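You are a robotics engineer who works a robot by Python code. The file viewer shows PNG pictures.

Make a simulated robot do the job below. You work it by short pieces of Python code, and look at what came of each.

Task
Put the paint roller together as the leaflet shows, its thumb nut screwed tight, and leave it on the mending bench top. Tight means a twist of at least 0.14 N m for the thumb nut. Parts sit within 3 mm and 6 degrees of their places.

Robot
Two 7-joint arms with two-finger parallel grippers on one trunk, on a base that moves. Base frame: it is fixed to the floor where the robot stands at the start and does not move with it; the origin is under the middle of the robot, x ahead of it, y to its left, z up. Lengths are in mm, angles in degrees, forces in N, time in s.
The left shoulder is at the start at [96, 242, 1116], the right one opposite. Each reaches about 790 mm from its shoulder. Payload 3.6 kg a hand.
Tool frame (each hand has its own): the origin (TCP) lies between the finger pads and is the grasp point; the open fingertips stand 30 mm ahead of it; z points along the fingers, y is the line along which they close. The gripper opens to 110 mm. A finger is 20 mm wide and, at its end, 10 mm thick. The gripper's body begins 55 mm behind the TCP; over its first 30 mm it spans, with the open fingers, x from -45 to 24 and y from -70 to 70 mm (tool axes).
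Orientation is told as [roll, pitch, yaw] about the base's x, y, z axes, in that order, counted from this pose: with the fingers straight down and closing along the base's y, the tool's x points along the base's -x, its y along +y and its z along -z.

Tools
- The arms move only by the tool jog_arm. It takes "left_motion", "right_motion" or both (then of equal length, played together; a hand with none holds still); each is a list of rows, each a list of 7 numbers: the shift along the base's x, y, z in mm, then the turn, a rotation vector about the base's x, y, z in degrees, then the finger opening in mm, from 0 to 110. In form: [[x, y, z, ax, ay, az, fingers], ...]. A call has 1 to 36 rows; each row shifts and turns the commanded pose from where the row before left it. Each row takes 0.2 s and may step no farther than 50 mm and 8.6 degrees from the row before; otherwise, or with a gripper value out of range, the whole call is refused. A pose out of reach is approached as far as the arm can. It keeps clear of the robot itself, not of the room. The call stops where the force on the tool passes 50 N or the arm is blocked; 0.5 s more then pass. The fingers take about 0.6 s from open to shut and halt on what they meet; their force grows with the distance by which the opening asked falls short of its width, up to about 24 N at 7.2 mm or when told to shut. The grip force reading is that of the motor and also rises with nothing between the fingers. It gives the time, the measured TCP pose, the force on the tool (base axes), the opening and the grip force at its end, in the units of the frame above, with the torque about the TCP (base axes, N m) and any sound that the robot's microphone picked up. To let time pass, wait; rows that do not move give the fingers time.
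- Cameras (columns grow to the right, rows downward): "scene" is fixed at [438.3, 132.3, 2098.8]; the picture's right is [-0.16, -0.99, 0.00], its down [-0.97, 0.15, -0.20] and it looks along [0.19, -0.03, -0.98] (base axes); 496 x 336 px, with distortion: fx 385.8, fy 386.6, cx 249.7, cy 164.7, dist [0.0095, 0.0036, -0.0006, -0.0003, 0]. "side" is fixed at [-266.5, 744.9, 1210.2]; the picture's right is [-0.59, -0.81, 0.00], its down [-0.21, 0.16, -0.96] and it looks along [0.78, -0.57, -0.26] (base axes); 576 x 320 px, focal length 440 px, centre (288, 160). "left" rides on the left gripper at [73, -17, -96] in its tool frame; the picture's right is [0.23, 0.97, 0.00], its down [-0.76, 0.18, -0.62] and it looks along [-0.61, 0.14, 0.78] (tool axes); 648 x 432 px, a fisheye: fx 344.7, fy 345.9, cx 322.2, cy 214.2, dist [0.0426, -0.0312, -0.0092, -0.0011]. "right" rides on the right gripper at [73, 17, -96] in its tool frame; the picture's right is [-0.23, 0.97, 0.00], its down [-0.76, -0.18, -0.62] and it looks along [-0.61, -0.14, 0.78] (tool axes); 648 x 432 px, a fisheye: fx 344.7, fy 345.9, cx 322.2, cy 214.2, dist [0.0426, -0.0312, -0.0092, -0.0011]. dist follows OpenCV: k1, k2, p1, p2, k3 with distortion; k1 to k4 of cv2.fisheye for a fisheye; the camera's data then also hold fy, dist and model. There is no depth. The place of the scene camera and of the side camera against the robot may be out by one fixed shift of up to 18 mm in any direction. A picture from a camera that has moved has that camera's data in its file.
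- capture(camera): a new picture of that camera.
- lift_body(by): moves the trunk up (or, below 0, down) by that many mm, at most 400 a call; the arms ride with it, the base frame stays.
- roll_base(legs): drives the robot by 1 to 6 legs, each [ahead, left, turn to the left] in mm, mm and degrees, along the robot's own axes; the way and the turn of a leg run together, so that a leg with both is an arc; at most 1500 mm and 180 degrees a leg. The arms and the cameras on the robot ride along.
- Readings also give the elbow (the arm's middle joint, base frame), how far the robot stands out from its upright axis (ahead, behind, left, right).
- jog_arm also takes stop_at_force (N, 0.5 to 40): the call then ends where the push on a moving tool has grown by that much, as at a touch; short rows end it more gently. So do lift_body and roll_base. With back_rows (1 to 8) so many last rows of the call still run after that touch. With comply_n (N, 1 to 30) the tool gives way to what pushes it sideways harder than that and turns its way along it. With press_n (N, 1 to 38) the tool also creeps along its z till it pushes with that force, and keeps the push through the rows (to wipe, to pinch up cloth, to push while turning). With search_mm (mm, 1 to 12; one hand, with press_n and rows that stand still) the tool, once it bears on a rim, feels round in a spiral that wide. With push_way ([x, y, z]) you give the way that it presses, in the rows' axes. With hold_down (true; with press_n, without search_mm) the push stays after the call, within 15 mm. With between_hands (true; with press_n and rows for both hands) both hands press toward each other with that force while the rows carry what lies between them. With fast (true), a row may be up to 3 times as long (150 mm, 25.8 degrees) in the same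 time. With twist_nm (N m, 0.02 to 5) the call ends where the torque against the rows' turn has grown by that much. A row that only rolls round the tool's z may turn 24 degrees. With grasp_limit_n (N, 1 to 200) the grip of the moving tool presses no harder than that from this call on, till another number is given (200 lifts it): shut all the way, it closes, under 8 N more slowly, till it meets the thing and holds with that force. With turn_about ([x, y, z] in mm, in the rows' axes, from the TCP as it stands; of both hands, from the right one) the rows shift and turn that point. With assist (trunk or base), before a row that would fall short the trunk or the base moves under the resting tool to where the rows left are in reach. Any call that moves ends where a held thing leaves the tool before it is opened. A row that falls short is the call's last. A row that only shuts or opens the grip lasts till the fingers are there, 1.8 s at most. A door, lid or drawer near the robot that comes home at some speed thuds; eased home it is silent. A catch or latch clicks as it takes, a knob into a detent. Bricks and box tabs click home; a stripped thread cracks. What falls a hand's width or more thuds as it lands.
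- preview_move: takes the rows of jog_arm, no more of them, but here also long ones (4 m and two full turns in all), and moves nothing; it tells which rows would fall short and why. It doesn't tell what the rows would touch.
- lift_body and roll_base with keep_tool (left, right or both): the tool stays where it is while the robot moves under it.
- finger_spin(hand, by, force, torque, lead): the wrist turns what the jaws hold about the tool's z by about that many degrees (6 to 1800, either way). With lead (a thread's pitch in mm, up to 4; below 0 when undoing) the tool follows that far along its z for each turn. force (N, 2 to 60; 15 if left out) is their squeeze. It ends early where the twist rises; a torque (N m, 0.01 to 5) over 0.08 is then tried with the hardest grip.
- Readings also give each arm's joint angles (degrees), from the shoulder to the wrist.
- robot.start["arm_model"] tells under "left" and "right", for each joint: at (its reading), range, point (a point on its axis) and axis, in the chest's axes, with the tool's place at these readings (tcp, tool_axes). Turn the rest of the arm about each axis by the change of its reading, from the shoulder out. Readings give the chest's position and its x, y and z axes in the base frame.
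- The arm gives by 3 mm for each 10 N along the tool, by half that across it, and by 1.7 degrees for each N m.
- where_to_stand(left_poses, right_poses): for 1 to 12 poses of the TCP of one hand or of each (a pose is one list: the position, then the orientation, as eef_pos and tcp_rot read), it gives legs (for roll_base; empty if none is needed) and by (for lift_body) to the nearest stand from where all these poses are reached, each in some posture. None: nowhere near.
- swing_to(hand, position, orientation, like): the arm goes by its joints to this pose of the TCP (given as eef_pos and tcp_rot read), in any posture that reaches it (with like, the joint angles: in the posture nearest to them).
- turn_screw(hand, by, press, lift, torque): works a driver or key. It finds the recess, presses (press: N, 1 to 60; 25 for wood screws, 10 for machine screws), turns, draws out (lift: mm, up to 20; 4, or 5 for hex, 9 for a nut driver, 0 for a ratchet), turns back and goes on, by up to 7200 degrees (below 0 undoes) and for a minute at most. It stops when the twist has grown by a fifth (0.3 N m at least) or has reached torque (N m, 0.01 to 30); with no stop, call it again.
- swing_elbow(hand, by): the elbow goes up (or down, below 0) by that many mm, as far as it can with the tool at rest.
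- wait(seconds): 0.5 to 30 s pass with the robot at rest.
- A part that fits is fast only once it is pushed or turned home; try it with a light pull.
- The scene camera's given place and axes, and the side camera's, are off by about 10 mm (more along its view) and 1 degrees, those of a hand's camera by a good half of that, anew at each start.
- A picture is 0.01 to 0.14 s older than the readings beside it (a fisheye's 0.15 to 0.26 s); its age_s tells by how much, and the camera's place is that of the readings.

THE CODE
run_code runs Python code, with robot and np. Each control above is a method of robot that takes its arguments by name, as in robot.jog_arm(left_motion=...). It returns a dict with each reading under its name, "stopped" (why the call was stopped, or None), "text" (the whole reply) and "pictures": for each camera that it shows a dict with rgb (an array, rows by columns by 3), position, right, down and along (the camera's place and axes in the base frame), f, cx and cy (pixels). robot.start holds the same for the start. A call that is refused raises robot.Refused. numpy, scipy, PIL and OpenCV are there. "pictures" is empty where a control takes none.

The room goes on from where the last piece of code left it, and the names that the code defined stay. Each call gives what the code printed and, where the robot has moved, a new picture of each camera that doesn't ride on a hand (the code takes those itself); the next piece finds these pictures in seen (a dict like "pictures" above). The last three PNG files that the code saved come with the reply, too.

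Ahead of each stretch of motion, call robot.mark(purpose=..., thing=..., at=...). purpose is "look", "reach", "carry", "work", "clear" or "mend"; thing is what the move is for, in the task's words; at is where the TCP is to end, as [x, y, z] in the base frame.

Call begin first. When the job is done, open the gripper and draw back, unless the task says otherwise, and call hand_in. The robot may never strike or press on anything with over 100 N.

Request:
begin()

```text
The code runs in /workdir/runs/start0.
time: 0.0
left_eef_pos: [402.4, 85.8, 1127.9]
left_tcp_rot: [0.0, 0.2, 0.0]
left_contact_force: [0.6, 0.8, 0.5]
left_torque: [-0.02, -0.02, -0.01]
left_finger_gap: 109.9
left_gripper_force: 0.0
left_joint angles: [142.1, 27.9, -97.4, 108.3, 162.5, -110.3, 114.1]
left_elbow: [317.8, 363.2, 1299.0]
right_eef_pos: [455.9, -360.8, 1111.2]
right_tcp_rot: [-0.1, -0.1, 0.0]
right_contact_force: [0.3, 0.9, 0.1]
right_torque: [-0.04, 0.01, -0.01]
right_finger_gap: 110.0
right_gripper_force: 0.0
right_joint angles: [133.5, 65.1, -94.8, 102.7, 163.7, -141.7, 95.5]
right_elbow: [231.5, -515.3, 1196.9]
trunk travel left (down, up): [-233.0, 530.0]
robot x, y, heading: [2.0, 2.1, 0.2]
stands out: [507.0, 327.0, 423.0, 579.0]
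chest position: [77.9, -0.8, 1121.4]
chest axes: [[0.9768, 0.0, -0.2142], [0.0, 1.0, 0.0001], [0.2142, -0.0001, 0.9768]]
at 0 s; pictures: scene, side
```

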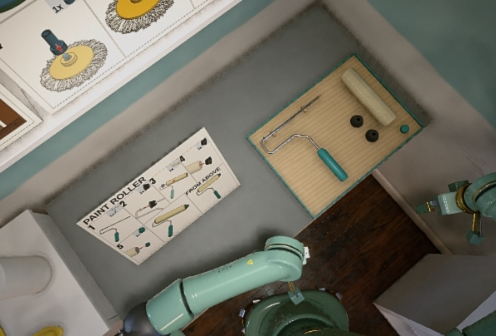

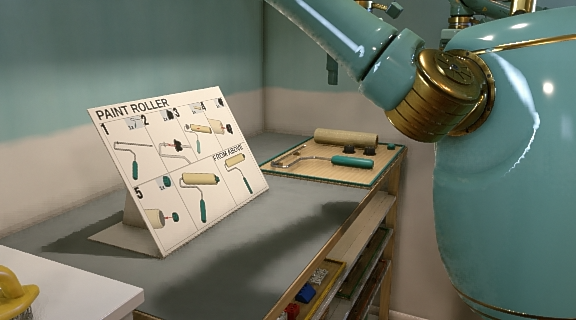

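```python
from PIL import Image
import cv2
print(robot.start.keys())
P=robot.start['pictures']
for k,v in P.items():
    print(k,{a:b for a,b in v.items() if a!='rgb'})
def save(img,name,crop=None,s=1):
    im=Image.fromarray(np.asarray(img).astype(np.uint8))
    if crop: im=im.crop(crop)
    if s!=1: im=im.resize((int(im.width*s),int(im.height*s)),Image.LANCZOS)
    im.save(name)
save(P['scene']['rgb'],'a.png',(230,40,440,230),5)
save(P['scene']['rgb'],'b.png',(65,115,255,275),6)
save(P['side']['rgb'],'c.png',(70,75,290,265),5)
print(robot.start['arm_model'])
```

```text
dict_keys(['stopped', 'text', 'time', 'left_eef_pos', 'left_tcp_rot', 'left_contact_force', 'left_torque', 'left_finger_gap', 'left_gripper_force', 'left_joint angles', 'left_elbow', 'right_eef_pos', 'right_tcp_rot', 'right_contact_force', 'right_torque', 'right_finger_gap', 'right_gripper_force', 'right_joint angles', 'right_elbow', 'trunk travel left (down, up)', 'robot x, y, heading', 'stands out', 'chest position', 'chest axes', 'pictures', 'arm_model'])
scene {'position': array([ 438.3,  132.3, 2098.8]), 'right': array([-0.1556, -0.9878,  0.    ]), 'down': array([-0.9684,  0.1526, -0.1972]), 'along': array([ 0.1948, -0.0307, -0.9804]), 'f': 385.8, 'cx': 249.7, 'cy': 164.7, 'fy': 386.6, 'dist': array([ 0.0095,  0.0036, -0.0006, -0.0003,  0.    ]), 'model': 'radial', 'age_s': 0.052}
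right {'position': array([ 383.1, -342.8, 1208.2]), 'right': array([2.257e-01, 9.743e-01, 2.000e-04]), 'down': array([ 0.7617, -0.1766,  0.6234]), 'along': array([ 0.6073, -0.1406, -0.7819]), 'f': 344.7, 'cx': 322.2, 'cy': 214.2, 'fy': 345.9, 'dist': array([ 0.0426, -0.0312, -0.0092, -0.0011]), 'model': 'fisheye', 'age_s': 0.19}
left {'position': array([ 331.1,   65.3, 1224.1]), 'right': array([-0.2284,  0.9736, -0.001 ]), 'down': array([0.7618, 0.1794, 0.6225]), 'along': array([ 0.6062,  0.1414, -0.7826]), 'f': 344.7, 'cx': 322.2, 'cy': 214.2, 'fy': 345.9, 'dist': array([ 0.0426, -0.0312, -0.0092, -0.0011]), 'model': 'fisheye', 'age_s': 0.17}
side {'position': array([-266.5,  744.9, 1210.2]), 'right': array([-0.5927, -0.8054,  0.    ]), 'down': array([-0.2119,  0.1559, -0.9648]), 'along': array([ 0.7771, -0.5718, -0.2631]), 'f': 439.6, 'cx': 288.0, 'cy': 160.0, 'age_s': 0.064}
{'left': {'at': [142.06, 27.87, -97.37, 108.32, 162.5, -110.34, 114.07], 'range': [[-66.0, 170.0], [-23.0, 147.0], [-147.0, 147.0], [2.0, 144.0], [-164.0, 164.0], [-164.0, 164.0], [-172.0, 172.0]], 'point': [[19.3, 173.8, 0.1], [19.3, 241.8, 0.1], [70.2, 285.6, 65.4], [200.0, 362.1, 226.1], [236.7, 276.8, 253.0], [275.0, 85.0, 263.4], [286.7, 85.0, 209.7]], 'axis': [[0.0, -1.0, 0.0001], [-0.789, 0.0001, 0.6144], [-0.5431, -0.4675, -0.6975], [0.7457, 0.1133, -0.6566], [-0.1957, 0.9792, -0.0533], [-0.8796, 0.3524, 0.3197], [-0.2137, -0.0002, 0.9769]], 'slides': [False, False, False, False, False, False, False], 'tcp': [315.6, 85.1, 77.8], 'tool_axes': [[-0.9769, -0.0008, -0.2137], [-0.0009, 1.0, 0.0], [0.2137, 0.0002, -0.9769]]}, 'right': {'at': [133.48, 65.05, -94.8, 102.73, 163.71, -141.7, 95.52], 'range': [[-66.0, 170.0], [-23.0, 147.0], [-147.0, 147.0], [2.0, 144.0], [-164.0, 164.0], [-164.0, 164.0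], [-172.0, 172.0]], 'point': [[19.3, -173.5, 0.2], [19.3, -241.6, 0.2], [47.9, -326.4, 27.4], [135.5, -512.2, 107.2], [206.7, -479.1, 163.6], [329.6, -359.7, 258.3], [341.5, -359.7, 204.6]], 'axis': [[0.0, -1.0, 0.0001], [0.6885, -0.0001, -0.7252], [0.3059, -0.9067, 0.2905], [-0.6311, 0.0354, 0.7749], [0.6279, 0.6098, 0.4836], [0.9492, 0.0834, -0.3033], [0.215, -0.0016, -0.9766]], 'slides': [False, False, False, False, False, False, False], 'tcp': [370.5, -359.9, 72.8], 'tool_axes': [[-0.9766, -0.0009, -0.215], [-0.0006, 1.0, -0.0017], [0.215, -0.0016, -0.9766]]}}
at 0 s; pictures: a.png, b.png, c.png
```

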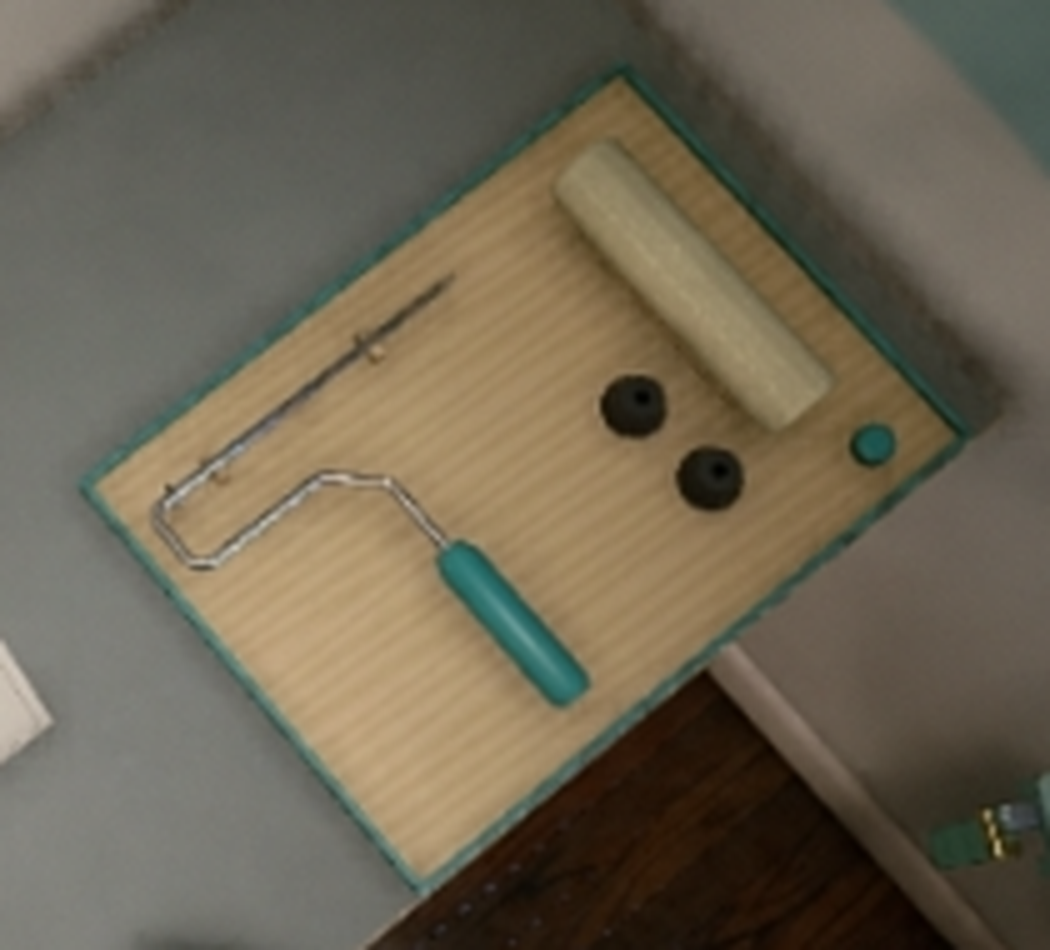

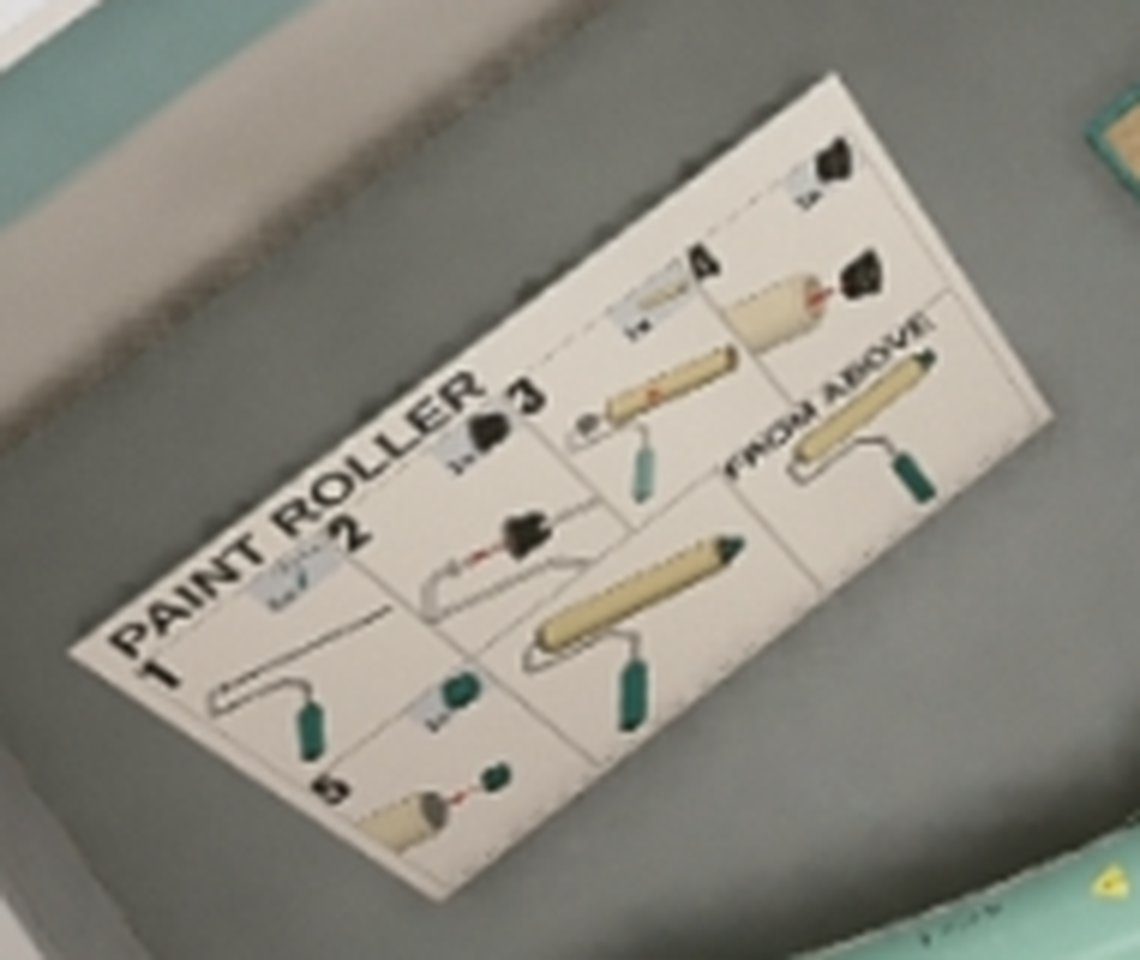

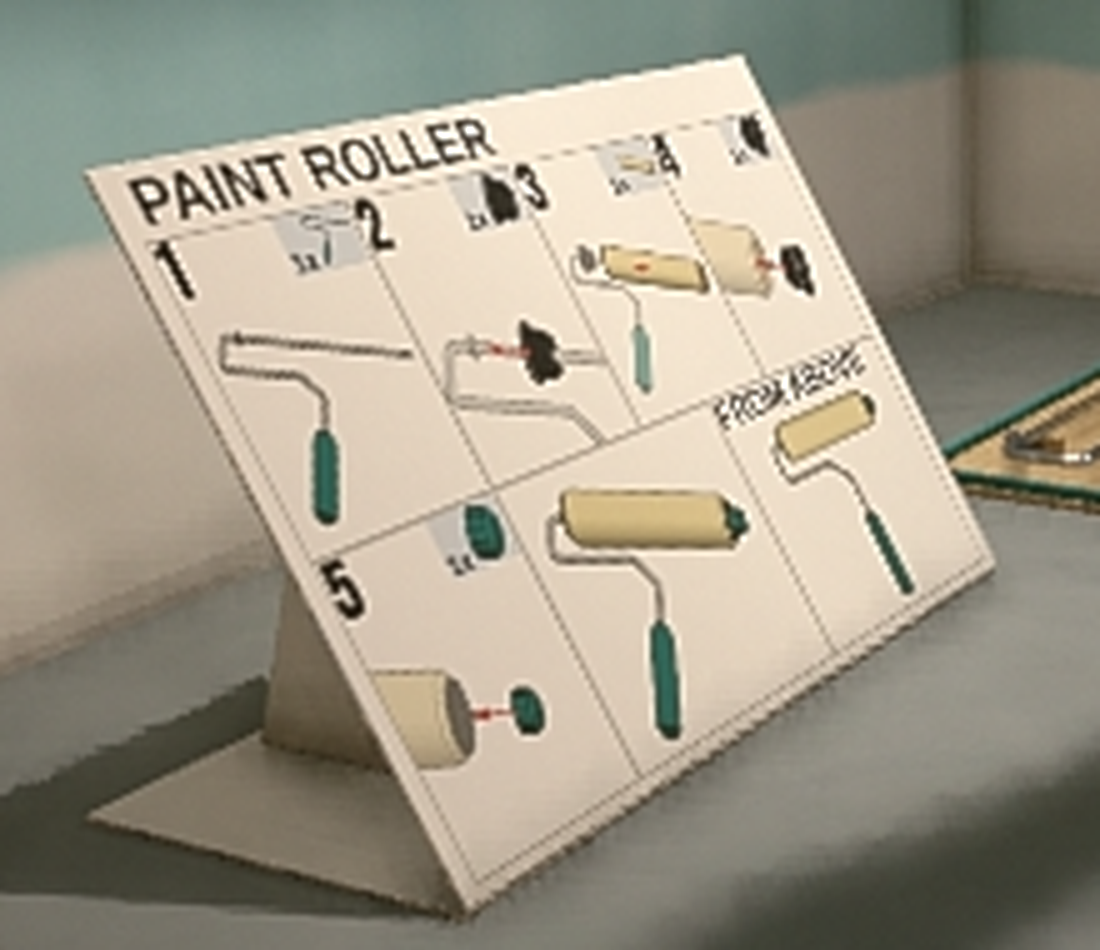

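```python
for c in ['left','right']:
    r=robot.capture(camera=c)
    print(r.keys())
    p=r['pictures'][c]
    print({a:b for a,b in p.items() if a!='rgb'})
    save(p['rgb'],c+'.png',None,2)
save(P['side']['rgb'],'c.png',(250,115,420,205),6)
```

```text
dict_keys(['stopped', 'text', 'taken', 'pictures'])
{'position': array([ 331.1,   65.3, 1224.1]), 'right': array([-0.2284,  0.9736, -0.001 ]), 'down': array([0.7618, 0.1794, 0.6225]), 'along': array([ 0.6062,  0.1414, -0.7826]), 'f': 344.7, 'cx': 322.2, 'cy': 214.2, 'fy': 345.9, 'dist': array([ 0.0426, -0.0312, -0.0092, -0.0011]), 'model': 'fisheye', 'age_s': 0.17}
dict_keys(['stopped', 'text', 'taken', 'pictures'])
{'position': array([ 383.1, -342.8, 1208.2]), 'right': array([2.257e-01, 9.743e-01, 2.000e-04]), 'down': array([ 0.7617, -0.1766,  0.6234]), 'along': array([ 0.6073, -0.1406, -0.7819]), 'f': 344.7, 'cx': 322.2, 'cy': 214.2, 'fy': 345.9, 'dist': array([ 0.0426, -0.0312, -0.0092, -0.0011]), 'model': 'fisheye', 'age_s': 0.19}
at 0 s; pictures: left.png, right.png, c.png
```

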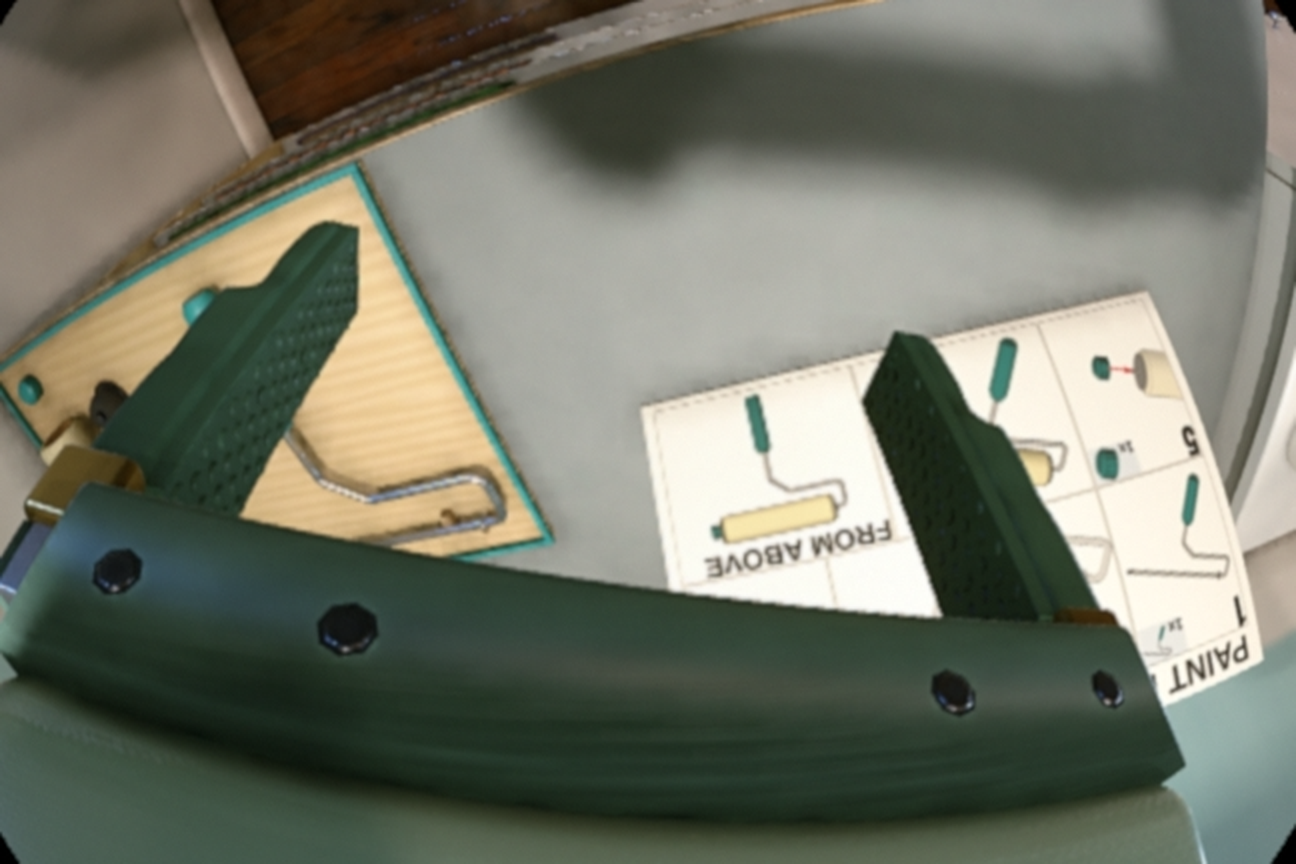

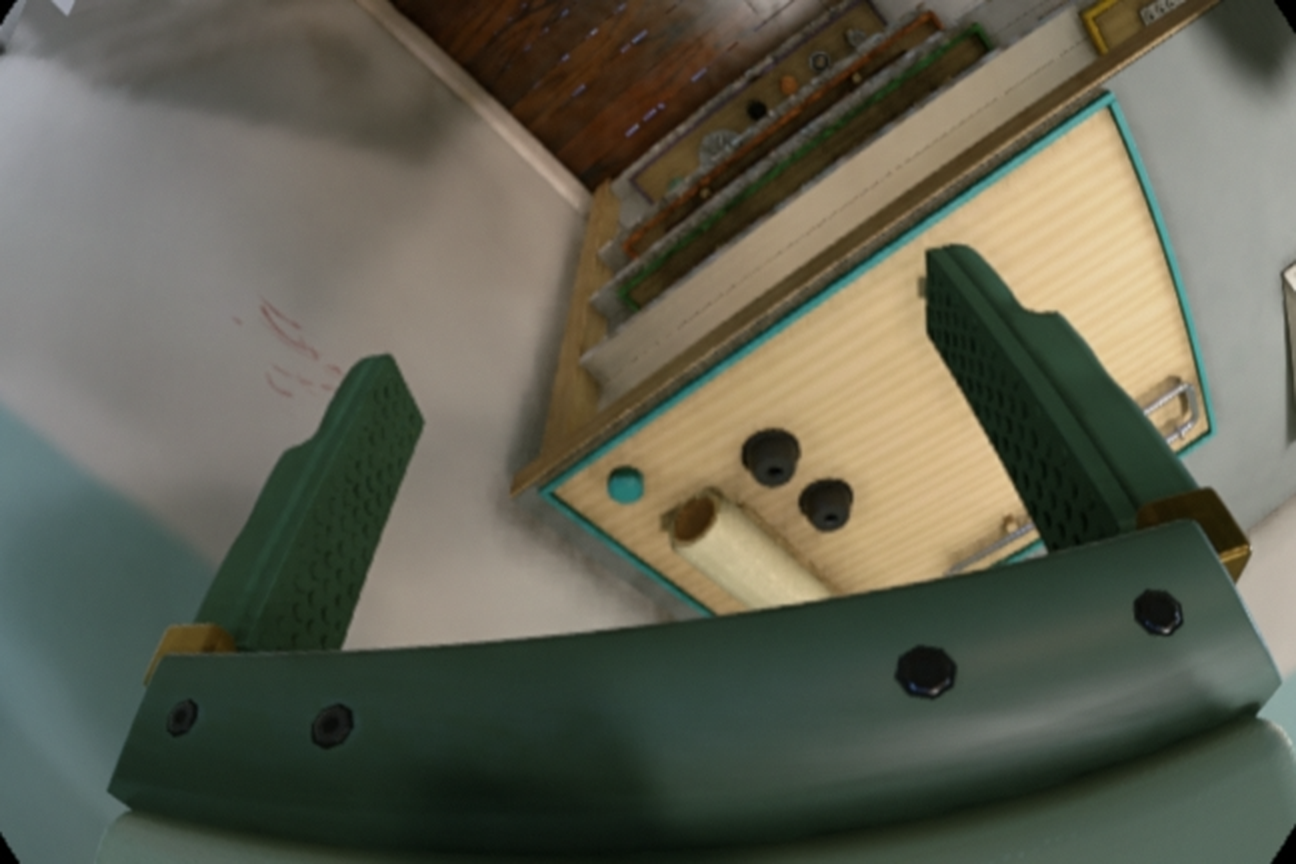

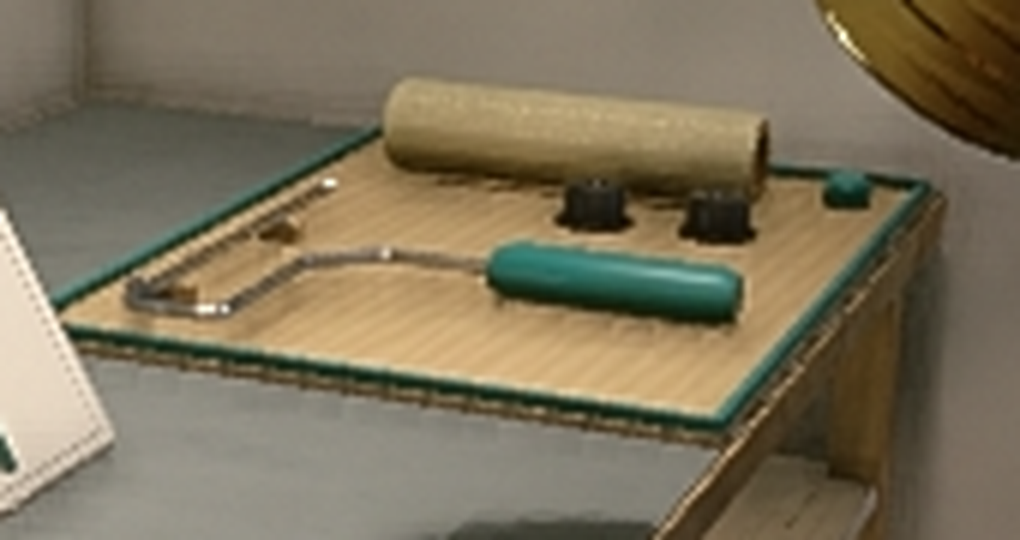

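```python
from scipy.spatial.transform import Rotation as Rot
from scipy.optimize import least_squares
np.set_printoptions(precision=2,suppress=True,linewidth=160)
def camR(p): return np.array([p['right'],p['down'],p['along']],float)
def K(p): return np.array([[p['f'],0,p['cx']],[0,p.get('fy',p['f']),p['cy']],[0,0,1.]])
def ray(p,uv):
    uv=np.array(uv,float).reshape(1,1,2)
    m=p.get('model')
    if m=='fisheye':
        xd=np.array([(uv[0,0,0]-p['cx'])/p['f'],(uv[0,0,1]-p['cy'])/p['fy']]); td=np.linalg.norm(xd); k=p['dist']; t=td
        for i in range(30):
            f=t*(1+k[0]*t**2+k[1]*t**4+k[2]*t**6+k[3]*t**8)-td
            df=1+3*k[0]*t**2+5*k[1]*t**4+7*k[2]*t**6+9*k[3]*t**8
            t-=f/df
        d=np.r_[xd/max(td,1e-9)*np.sin(t),np.cos(t)]
    elif m=='radial':
        x=cv2.undistortPoints(uv,K(p),np.array(p['dist'],float))[0,0]; d=np.r_[x,1]
    else:
        d=np.array([(uv[0,0,0]-p['cx'])/p['f'],(uv[0,0,1]-p['cy'])/p['f'],1])
    d=camR(p).T@d
    return np.array(p['position'],float),d/np.linalg.norm(d)
def proj(p,X):
    X=np.atleast_2d(np.array(X,float)); c=(X-p['position'])@camR(p).T
    m=p.get('model')
    if m=='fisheye':
        r=np.linalg.norm(c[:,:2],axis=1); t=np.arctan2(r,c[:,2]); k=p['dist']
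        td=t*(1+k[0]*t**2+k[1]*t**4+k[2]*t**6+k[3]*t**8)
        x=c[:,:2]/np.maximum(r,1e-9)[:,None]*td[:,None]
    elif m=='radial':
        x=c[:,:2]/c[:,2:]; k=p['dist']; r2=(x**2).sum(1)
        f=1+k[0]*r2+k[1]*r2**2+k[4]*r2**3
        x=np.c_[x[:,0]*f+2*k[2]*x[:,0]*x[:,1]+k[3]*(r2+2*x[:,0]**2), x[:,1]*f+k[2]*(r2+2*x[:,1]**2)+2*k[3]*x[:,0]*x[:,1]]
    else: x=c[:,:2]/c[:,2:]
    o=np.c_[x[:,0]*p['f']+p['cx'],x[:,1]*p.get('fy',p['f'])+p['cy']]
    return o[0] if len(o)==1 else o
def onz(p,uv,z):
    o,d=ray(p,uv); return o+d*(z-o[2])/d[2]
def tri(obs):
    A=np.zeros((3,3));b=np.zeros(3);R=[ray(p,uv) for p,uv in obs]
    for o,d in R:
        M=np.eye(3)-np.outer(d,d);A+=M;b+=M@o
    X=np.linalg.solve(A,b)
    return X,[round(float(np.linalg.norm(np.cross(X-o,d))),1) for o,d in R]
def zc(x,y,crop,s): return ((x+0.5)/s+crop[0]-0.5,(y+0.5)/s+crop[1]-0.5)
S0,D0,L0,R0=P['scene'],P['side'],P['left'],P['right']
sc=lambda x,y:(S0,zc(x,y,(230,40),5))
sd=lambda x,y:(D0,zc(x,y,(250,115),6))
lf=lambda x,y:(L0,zc(x,y,(0,0),2))
rt=lambda x,y:(R0,zc(x,y,(0,0),2))
pts={'tray near-left':[sc(420,890),sd(724,420),lf(356,165),rt(1111,94)],
'tray far-left':[sc(84,486),lf(551,541),rt(1212,433)],
'tray near-right':[sc(967,434),sd(928,180),rt(541,490)],
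'nut top':[sc(875,442),sd(848,178),lf(28,390),rt(625,488)],
'capA top':[sc(718,470),sd(720,195),rt(775,470)],
'capB top':[sc(641,397),sd(596,184),rt(830,516)],
'sleeve end':[sc(805,405),sd(760,155),rt(693,519)],
'collar':[sc(175,499),lf(487,519),rt(1180,432)],
}
for k,v in pts.items():
    print(k,*tri(v))
    print('    hands only' , tri([o for o in v if o[0] is L0 or o[0] is R0]) if sum(o[0] is L0 or o[0] is R0 for o in v)>1 else None)
save(R0['rgb'],'a.png',(260,190,460,320),6)
save(L0['rgb'],'b.png',(310,135,640,360),4)
```

```text
tray near-left [483.67 -81.28 839.93] [3.1, 7.1, 9.2, 3.7]
    hands only (array([483.  , -80.14, 831.63]), [5.1, 5.1])
tray far-left [789.56  87.54 825.83] [1.2, 7.9, 8.6]
    hands only (array([790.11,  87.12, 825.78]), [8.2, 8.2])
tray near-right [ 720.54 -501.68  843.28] [6.8, 6.1, 11.9]
    hands only None
nut top [ 723.14 -435.8   847.01] [8.3, 12.4, 11.8, 7.3]
    hands only (array([ 721.6 , -436.74,  835.35]), [1.7, 1.7])
capA top [ 721.43 -326.23  859.65] [3.7, 6.4, 9.0]
    hands only None
capB top [ 780.05 -287.99  858.63] [2.4, 7.9, 9.6]
    hands only None
sleeve end [ 752.71 -390.75  866.42] [5.1, 7.5, 11.6]
    hands only None
collar [766.31  30.19 836.68] [1.1, 9.4, 8.6]
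    hands only (array([765.19,  30.33, 837.17]), [9.0, 9.0])
at 0 s; pictures: a.png, b.png
```

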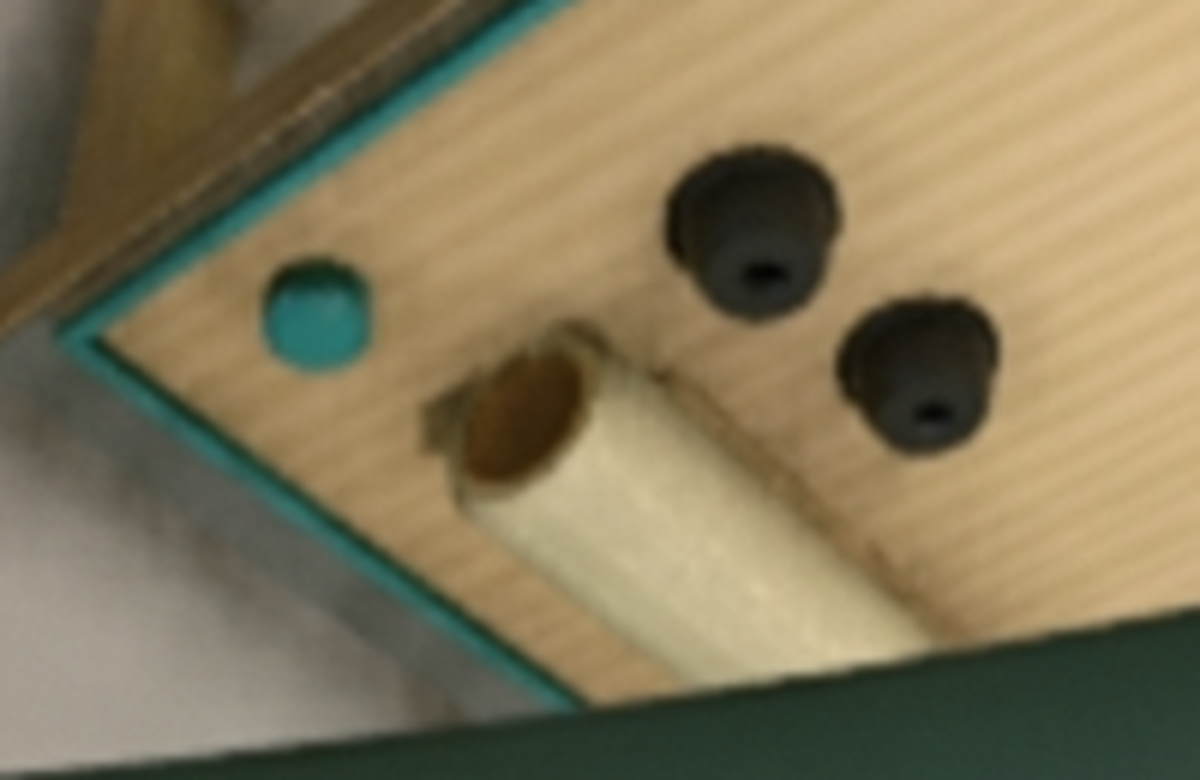

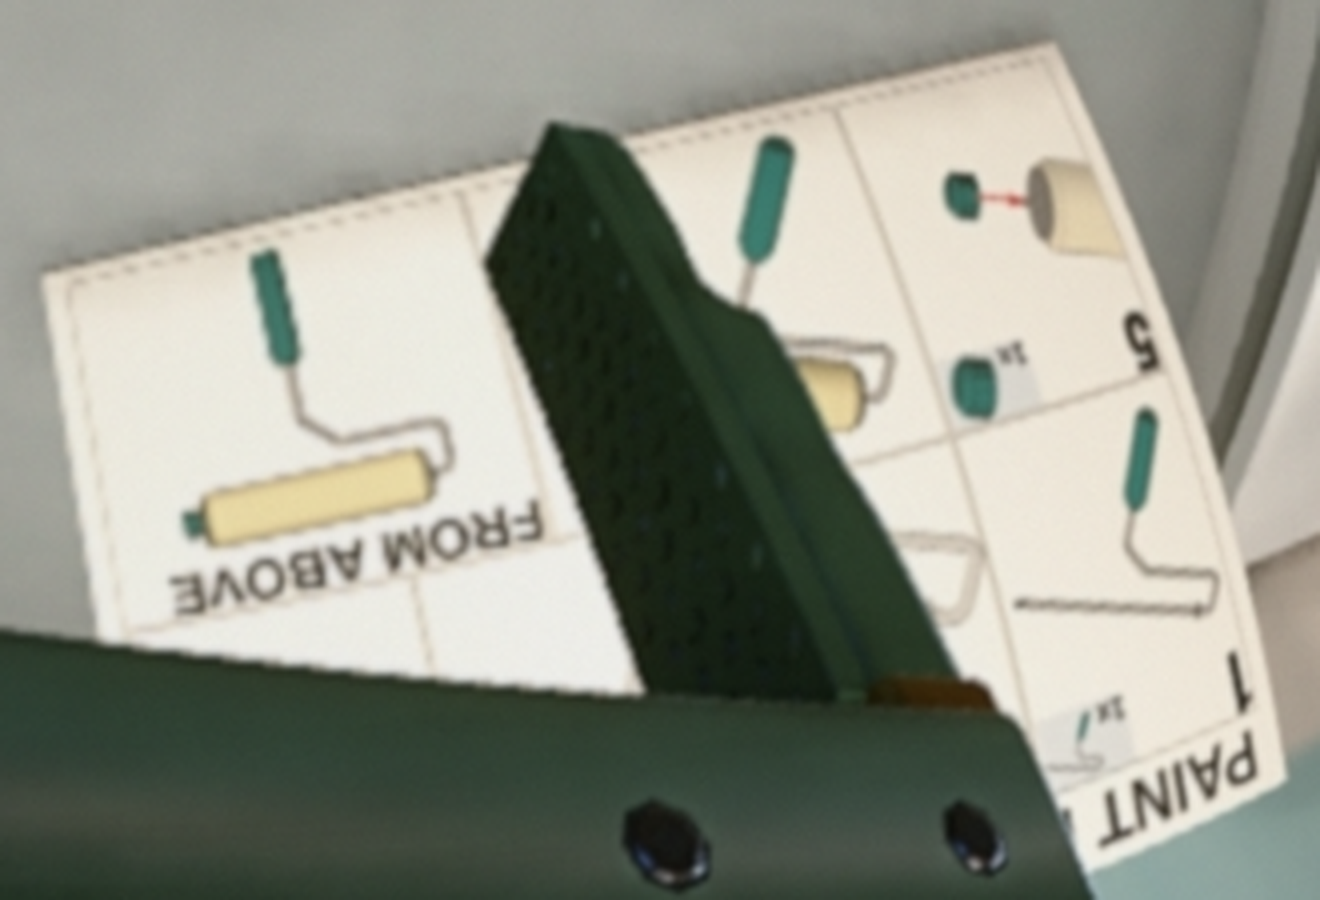

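```python
def avg(cam,n=6):
    ims=[];p=None
    for i in range(n):
        p=robot.capture(camera=cam)['pictures'][cam]; ims.append(p['rgb'].astype(float))
    p=dict(p);p['rgb']=np.mean(ims,0).round().astype(np.uint8); 
    return p,ims
S1,ims=avg('scene',4); print(np.abs(ims[0]-ims[1]).mean())
def ortho(p,z,o,eu,ev,ur,vr,s,grid=50):
    us=np.arange(ur[0],ur[1],1/s); vs=np.arange(vr[1],vr[0],-1/s)
    U,V=np.meshgrid(us,vs)
    X=np.array([o[0],o[1],z])+U[...,None]*np.array(eu)+V[...,None]*np.array(ev)
    uv=proj(p,X.reshape(-1,3)).reshape(*U.shape,2).astype(np.float32)
    im=cv2.remap(p['rgb'],uv[...,0],uv[...,1],cv2.INTER_CUBIC)
    if grid:
        for u in range(int(np.ceil(ur[0]/grid))*grid,int(ur[1]),grid):
            x=int((u-ur[0])*s); cv2.line(im,(x,0),(x,10),(255,255,0),1); cv2.putText(im,str(u),(x-10,22),0,0.35,(255,255,0),1)
            for v in range(int(np.ceil(vr[0]/grid))*grid,int(vr[1]),grid):
                cv2.drawMarker(im,(x,int((vr[1]-v)*s)),(255,0,0),cv2.MARKER_CROSS,5)
        for v in range(int(np.ceil(vr[0]/grid))*grid,int(vr[1]),grid):
            y=int((vr[1]-v)*s); cv2.putText(im,str(v),(2,y+4),0,0.35,(255,255,0),1)
    return im
a=onz(*sc(420,890),838); b=onz(*sc(967,434),838); c=onz(*sc(84,486),838); d=onz(*sc(626,65),838)
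print(a,b,c,d,np.linalg.norm(a-b),np.linalg.norm(c-d),np.linalg.norm(a-c),np.linalg.norm(b-d))
print(np.degrees(np.arctan2(*(c-a)[[1,0]])),np.degrees(np.arctan2(*(d-b)[[1,0]])),np.degrees(np.arctan2(*(b-a)[[1,0]]))+90,np.degrees(np.arctan2(*(d-c)[[1,0]]))+90)
th=np.radians(28.5); EV=np.array([np.cos(th),np.sin(th),0]); EU=np.array([np.sin(th),-np.cos(th),0]); EZ=np.array([0,0,1.])
save(ortho(S1,835,(0,0),EU,EV,(-600,1000),(-200,1100),0.9,100),'a.png')
save(ortho(S1,848,(0,0),EU,EV,(260,840),(340,780),2.4,50),'b.png')
save(S1['rgb'],'c.png',None,3)
```

```text
0.799607174859191
[484.   -84.73 838.  ] [ 727.82 -508.85  838.  ] [785.42  88.89 838.  ] [1029.13 -336.77  838.  ] 489.20146369984 490.4965902687567 347.84844751471223 346.9851917903261
29.94347216812 29.729864256406557 29.893742866478817 29.792753888522697
at 0 s; pictures: a.png, b.png, c.png
```

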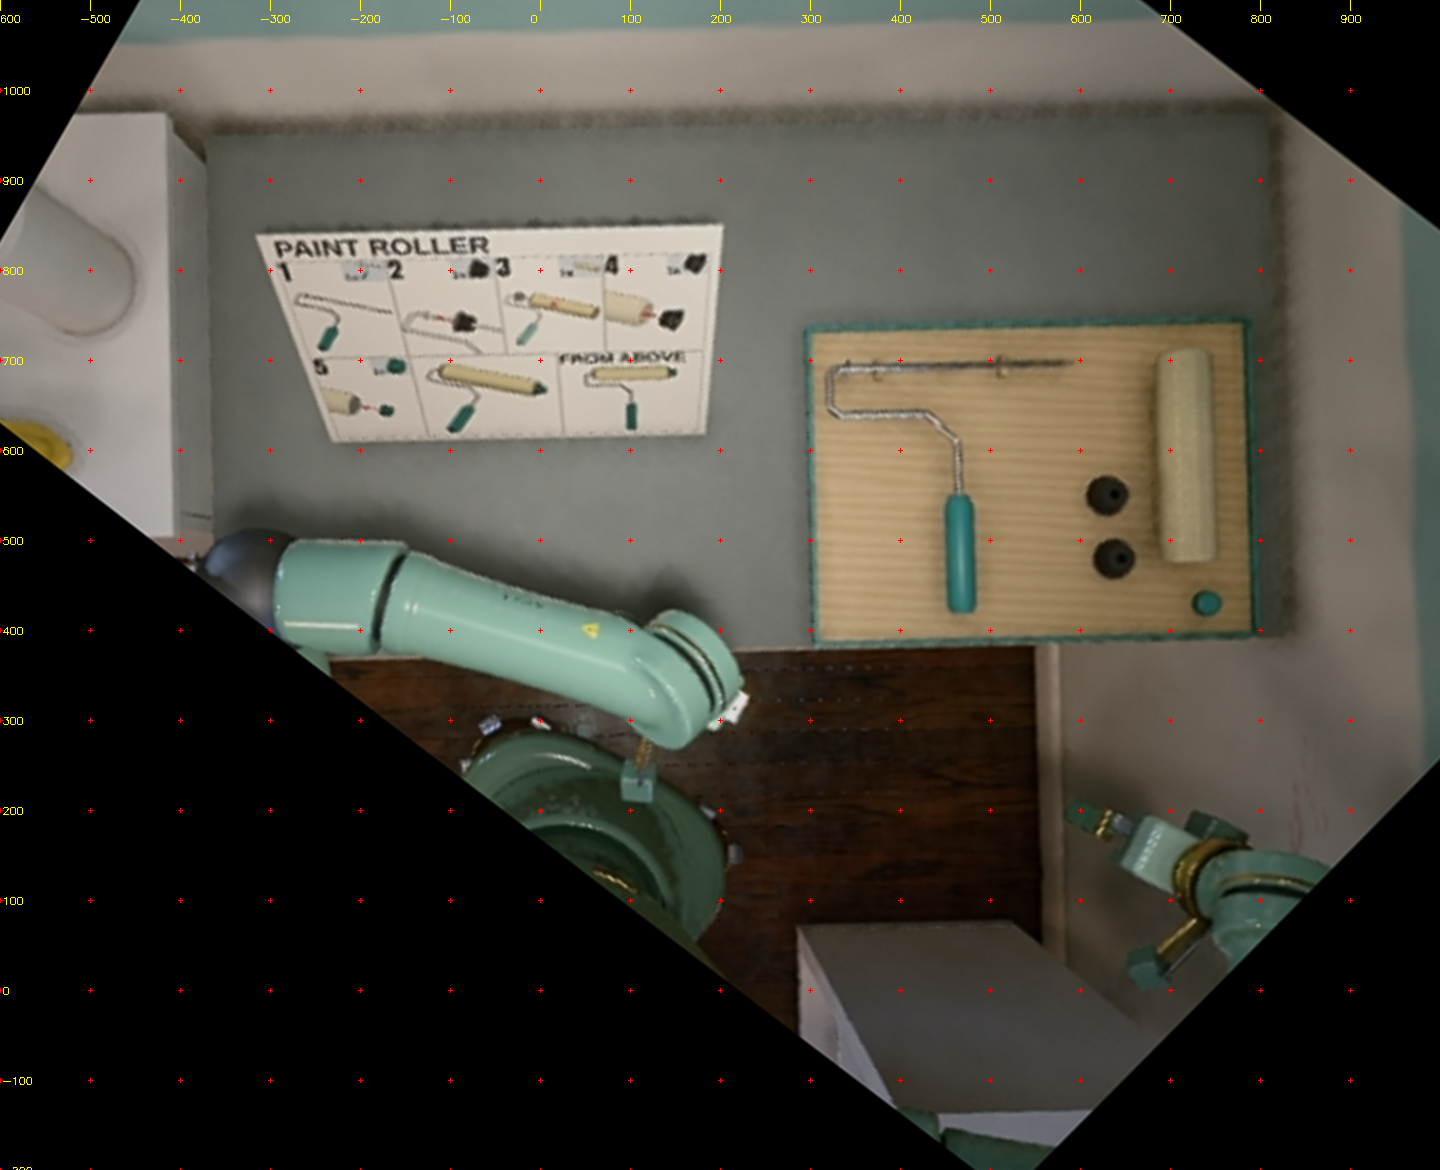

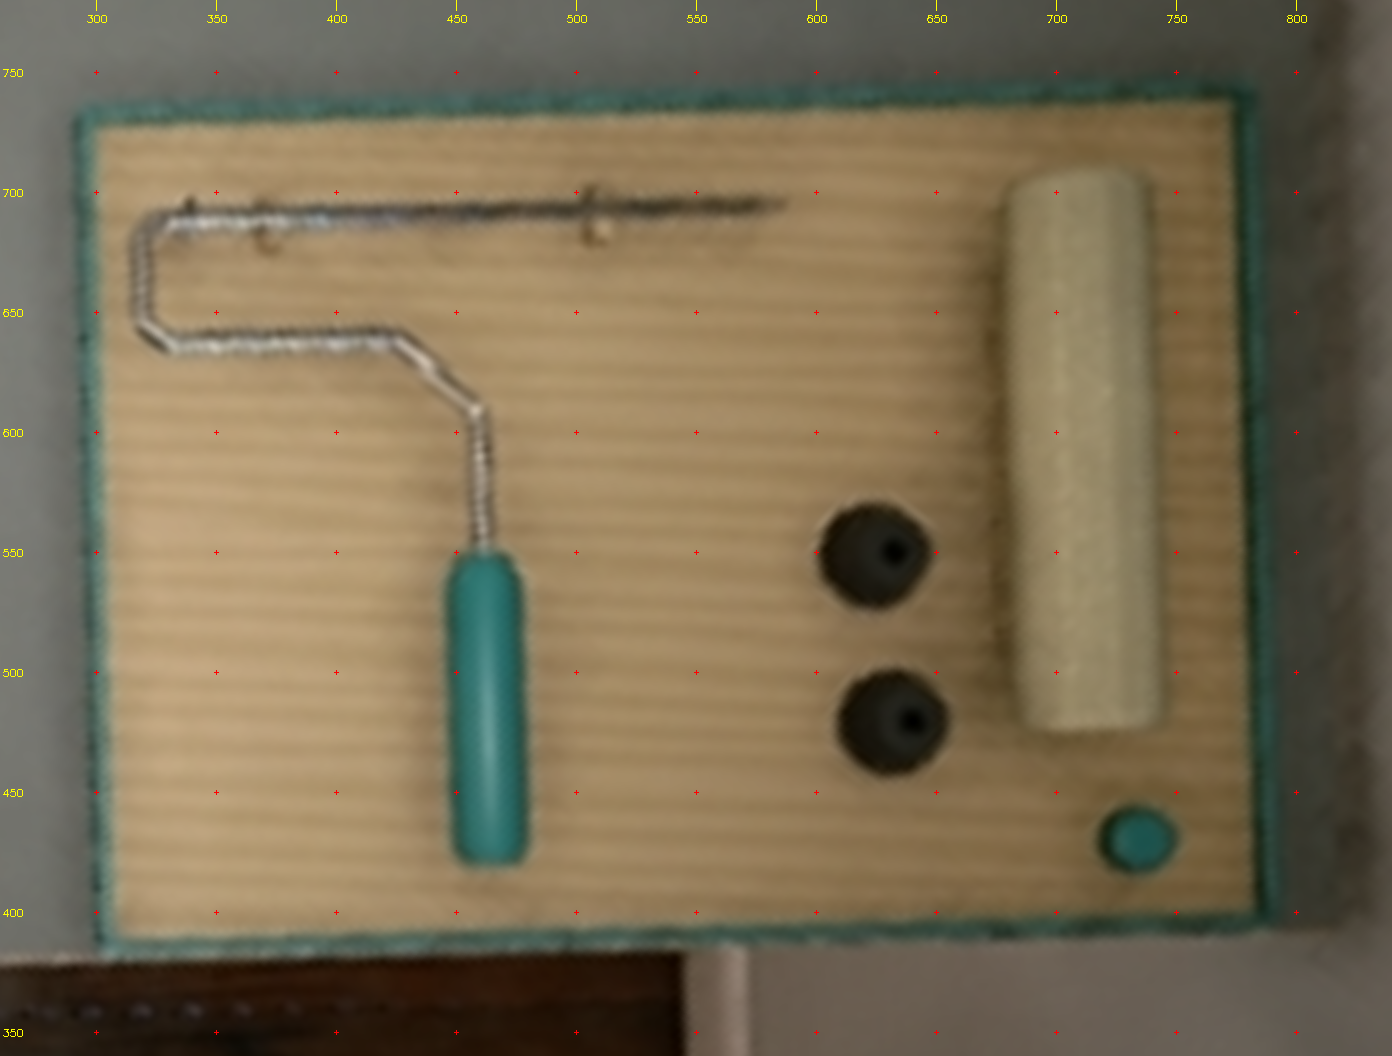

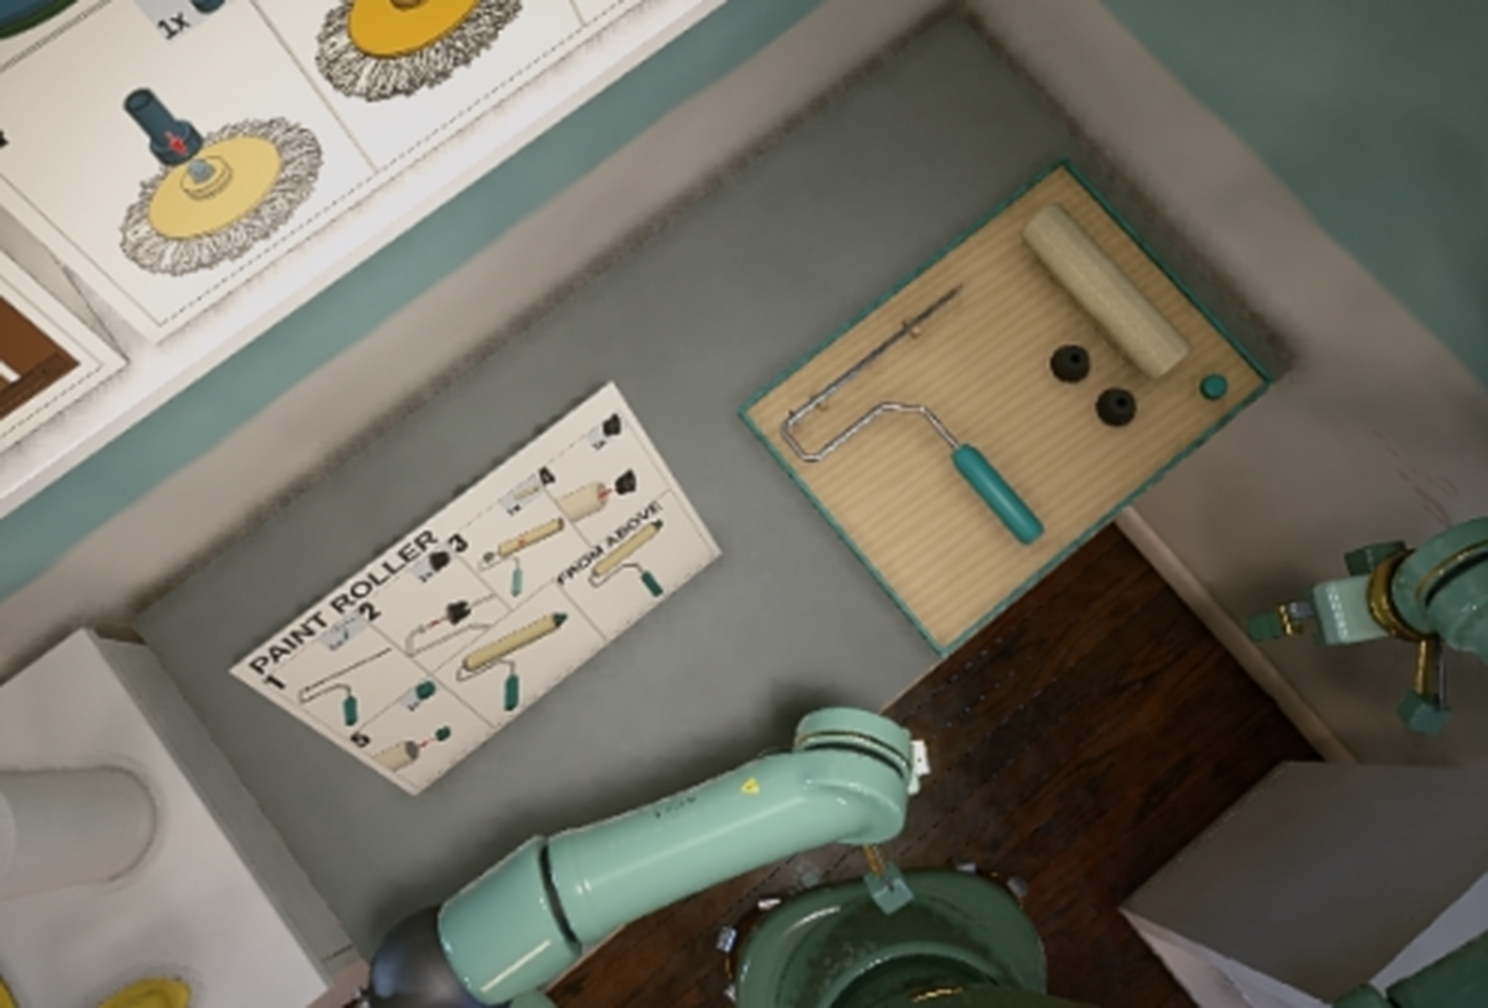

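```python
th=np.radians(29.85); EV=np.array([np.cos(th),np.sin(th),0]); EU=np.array([np.sin(th),-np.cos(th),0])
BM=np.array([EU,EV,EZ])
def B(u,v,z): return u*EU+v*EV+z*EZ
def uvz(X): return np.asarray(X)@BM.T
Rbase0=np.diag([-1.,1,-1])
def rpy2R(r): return Rot.from_euler('xyz',r,degrees=True).as_matrix()@Rbase0
def R2rpy(R): return Rot.from_matrix(R@Rbase0.T).as_euler('xyz',degrees=True)
st=robot.start
for h,p in (('left',L0),('right',R0)):
    R=rpy2R(st[h+'_tcp_rot']); print(h,R.T@(p['position']-np.array(st[h+'_eef_pos'])),'\n',np.round(camR(p)@R,4).tolist())
AM=st['arm_model']
def fk_chest(h,q,full=False):
    m=AM[h]; R=np.eye(3); t=np.zeros(3); pts=[];axs=[]
    for i in range(7):
        a=np.array(m['axis'][i]);a=a/np.linalg.norm(a);p=np.array(m['point'][i])
        pts.append(R@p+t);axs.append(R@a)
        ang=np.radians(q[i]-m['at'][i]); Kx=np.array([[0,-a[2],a[1]],[a[2],0,-a[0]],[-a[1],a[0],0]])
        Ri=np.eye(3)+np.sin(ang)*Kx+(1-np.cos(ang))*Kx@Kx
        t=R@(p-Ri@p)+t; R=R@Ri
    T=R@np.array(m['tcp'])+t; RT=R@np.array(m['tool_axes']).T
    return (T,RT,np.array(pts),np.array(axs)) if full else (T,RT)
CH=(np.array(st['chest position']),np.array(st['chest axes']).T)
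for h in ('left','right'):
    T,RT,pts_,ax_=fk_chest(h,AM[h]['at'],True); print(CH[1]@T+CH[0],R2rpy(CH[1]@RT),CH[1]@pts_[3]+CH[0])
# floor corner of the cabinet, wall foot
s3=lambda x,y:(S1,zc(x,y,(0,0),3))
print('cab',uvz(onz(*s3(1120,912),0)),uvz(onz(*s3(1283,762),0)),'wall',uvz(onz(*s3(1115,520),0)),uvz(onz(*s3(1322,760),0)))
for z in (800,900,1000): print(z,uvz(onz(*s3(1365,1000),z)))
for z in (150,250,350): print('base',z,[onz(*s3(*q),z)[:2] for q in [(1045,965),(1025,900),(960,872),(870,878),(790,895),(735,960)]])
print('bench corners',[uvz(onz(*s3(*q),830)) for q in [(1297,362),(955,5),(130,617),(880,710)]])
print('leaflet',[uvz(onz(*s3(*q),832)) for q in [(721,553),(416,797)]])
```

```text
left [ 71.64 -20.5  -95.95] 
 [[0.2284, 0.9736, 0.0018], [-0.7596, 0.1794, -0.6252], [-0.6089, 0.1414, 0.7805]]
right [ 72.63  17.83 -97.16] 
 [[-0.2257, 0.9743, -0.0015], [-0.7628, -0.1777, -0.6218], [-0.6059, -0.1392, 0.7832]]
[ 402.84   84.29 1129.8 ] [0.02 0.03 0.05] [ 321.69  361.28 1299.45]
[ 455.4  -360.71 1113.11] [-0.08 -0.05  0.05] [ 233.22 -513.01 1197.04]
cab [ 406.35 -193.94    0.  ] [ 800.14 -187.89    0.  ] wall [862.02 317.72   0.  ] [ 856.   -228.25    0.  ]
800 [ 431.73 -174.44  800.  ]
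900 [ 406.45 -126.67  900.  ]
1000 [ 381.17  -78.9  1000.  ]
base 150 [array([   3.39, -272.61]), array([ 104.18, -261.21]), array([ 162.33, -166.55]), array([175.73, -21.74]), array([170.08, 109.67]), array([ 86.93, 211.84])]
base 250 [array([  25.71, -251.84]), array([ 121.32, -241.02]), array([ 176.49, -151.21]), array([189.2 , -13.83]), array([183.85, 110.83]), array([104.96, 207.76])]
base 350 [array([  48.02, -231.06]), array([ 138.47, -220.82]), array([ 190.65, -135.88]), array([202.68,  -5.93]), array([197.61, 111.99]), array([122.99, 203.68])]
bench corners [array([846.92, 373.92, 830.  ]), array([838.87, 961.98, 830.  ]), array([-349.  ,  963.19,  830.  ]), array([224.7 , 373.38, 830.  ])]
leaflet [array([197.2 , 613.96, 832.  ]), array([-216.81,  612.53,  832.  ])]
at 0 s; pictures: none, as the robot has not moved
```

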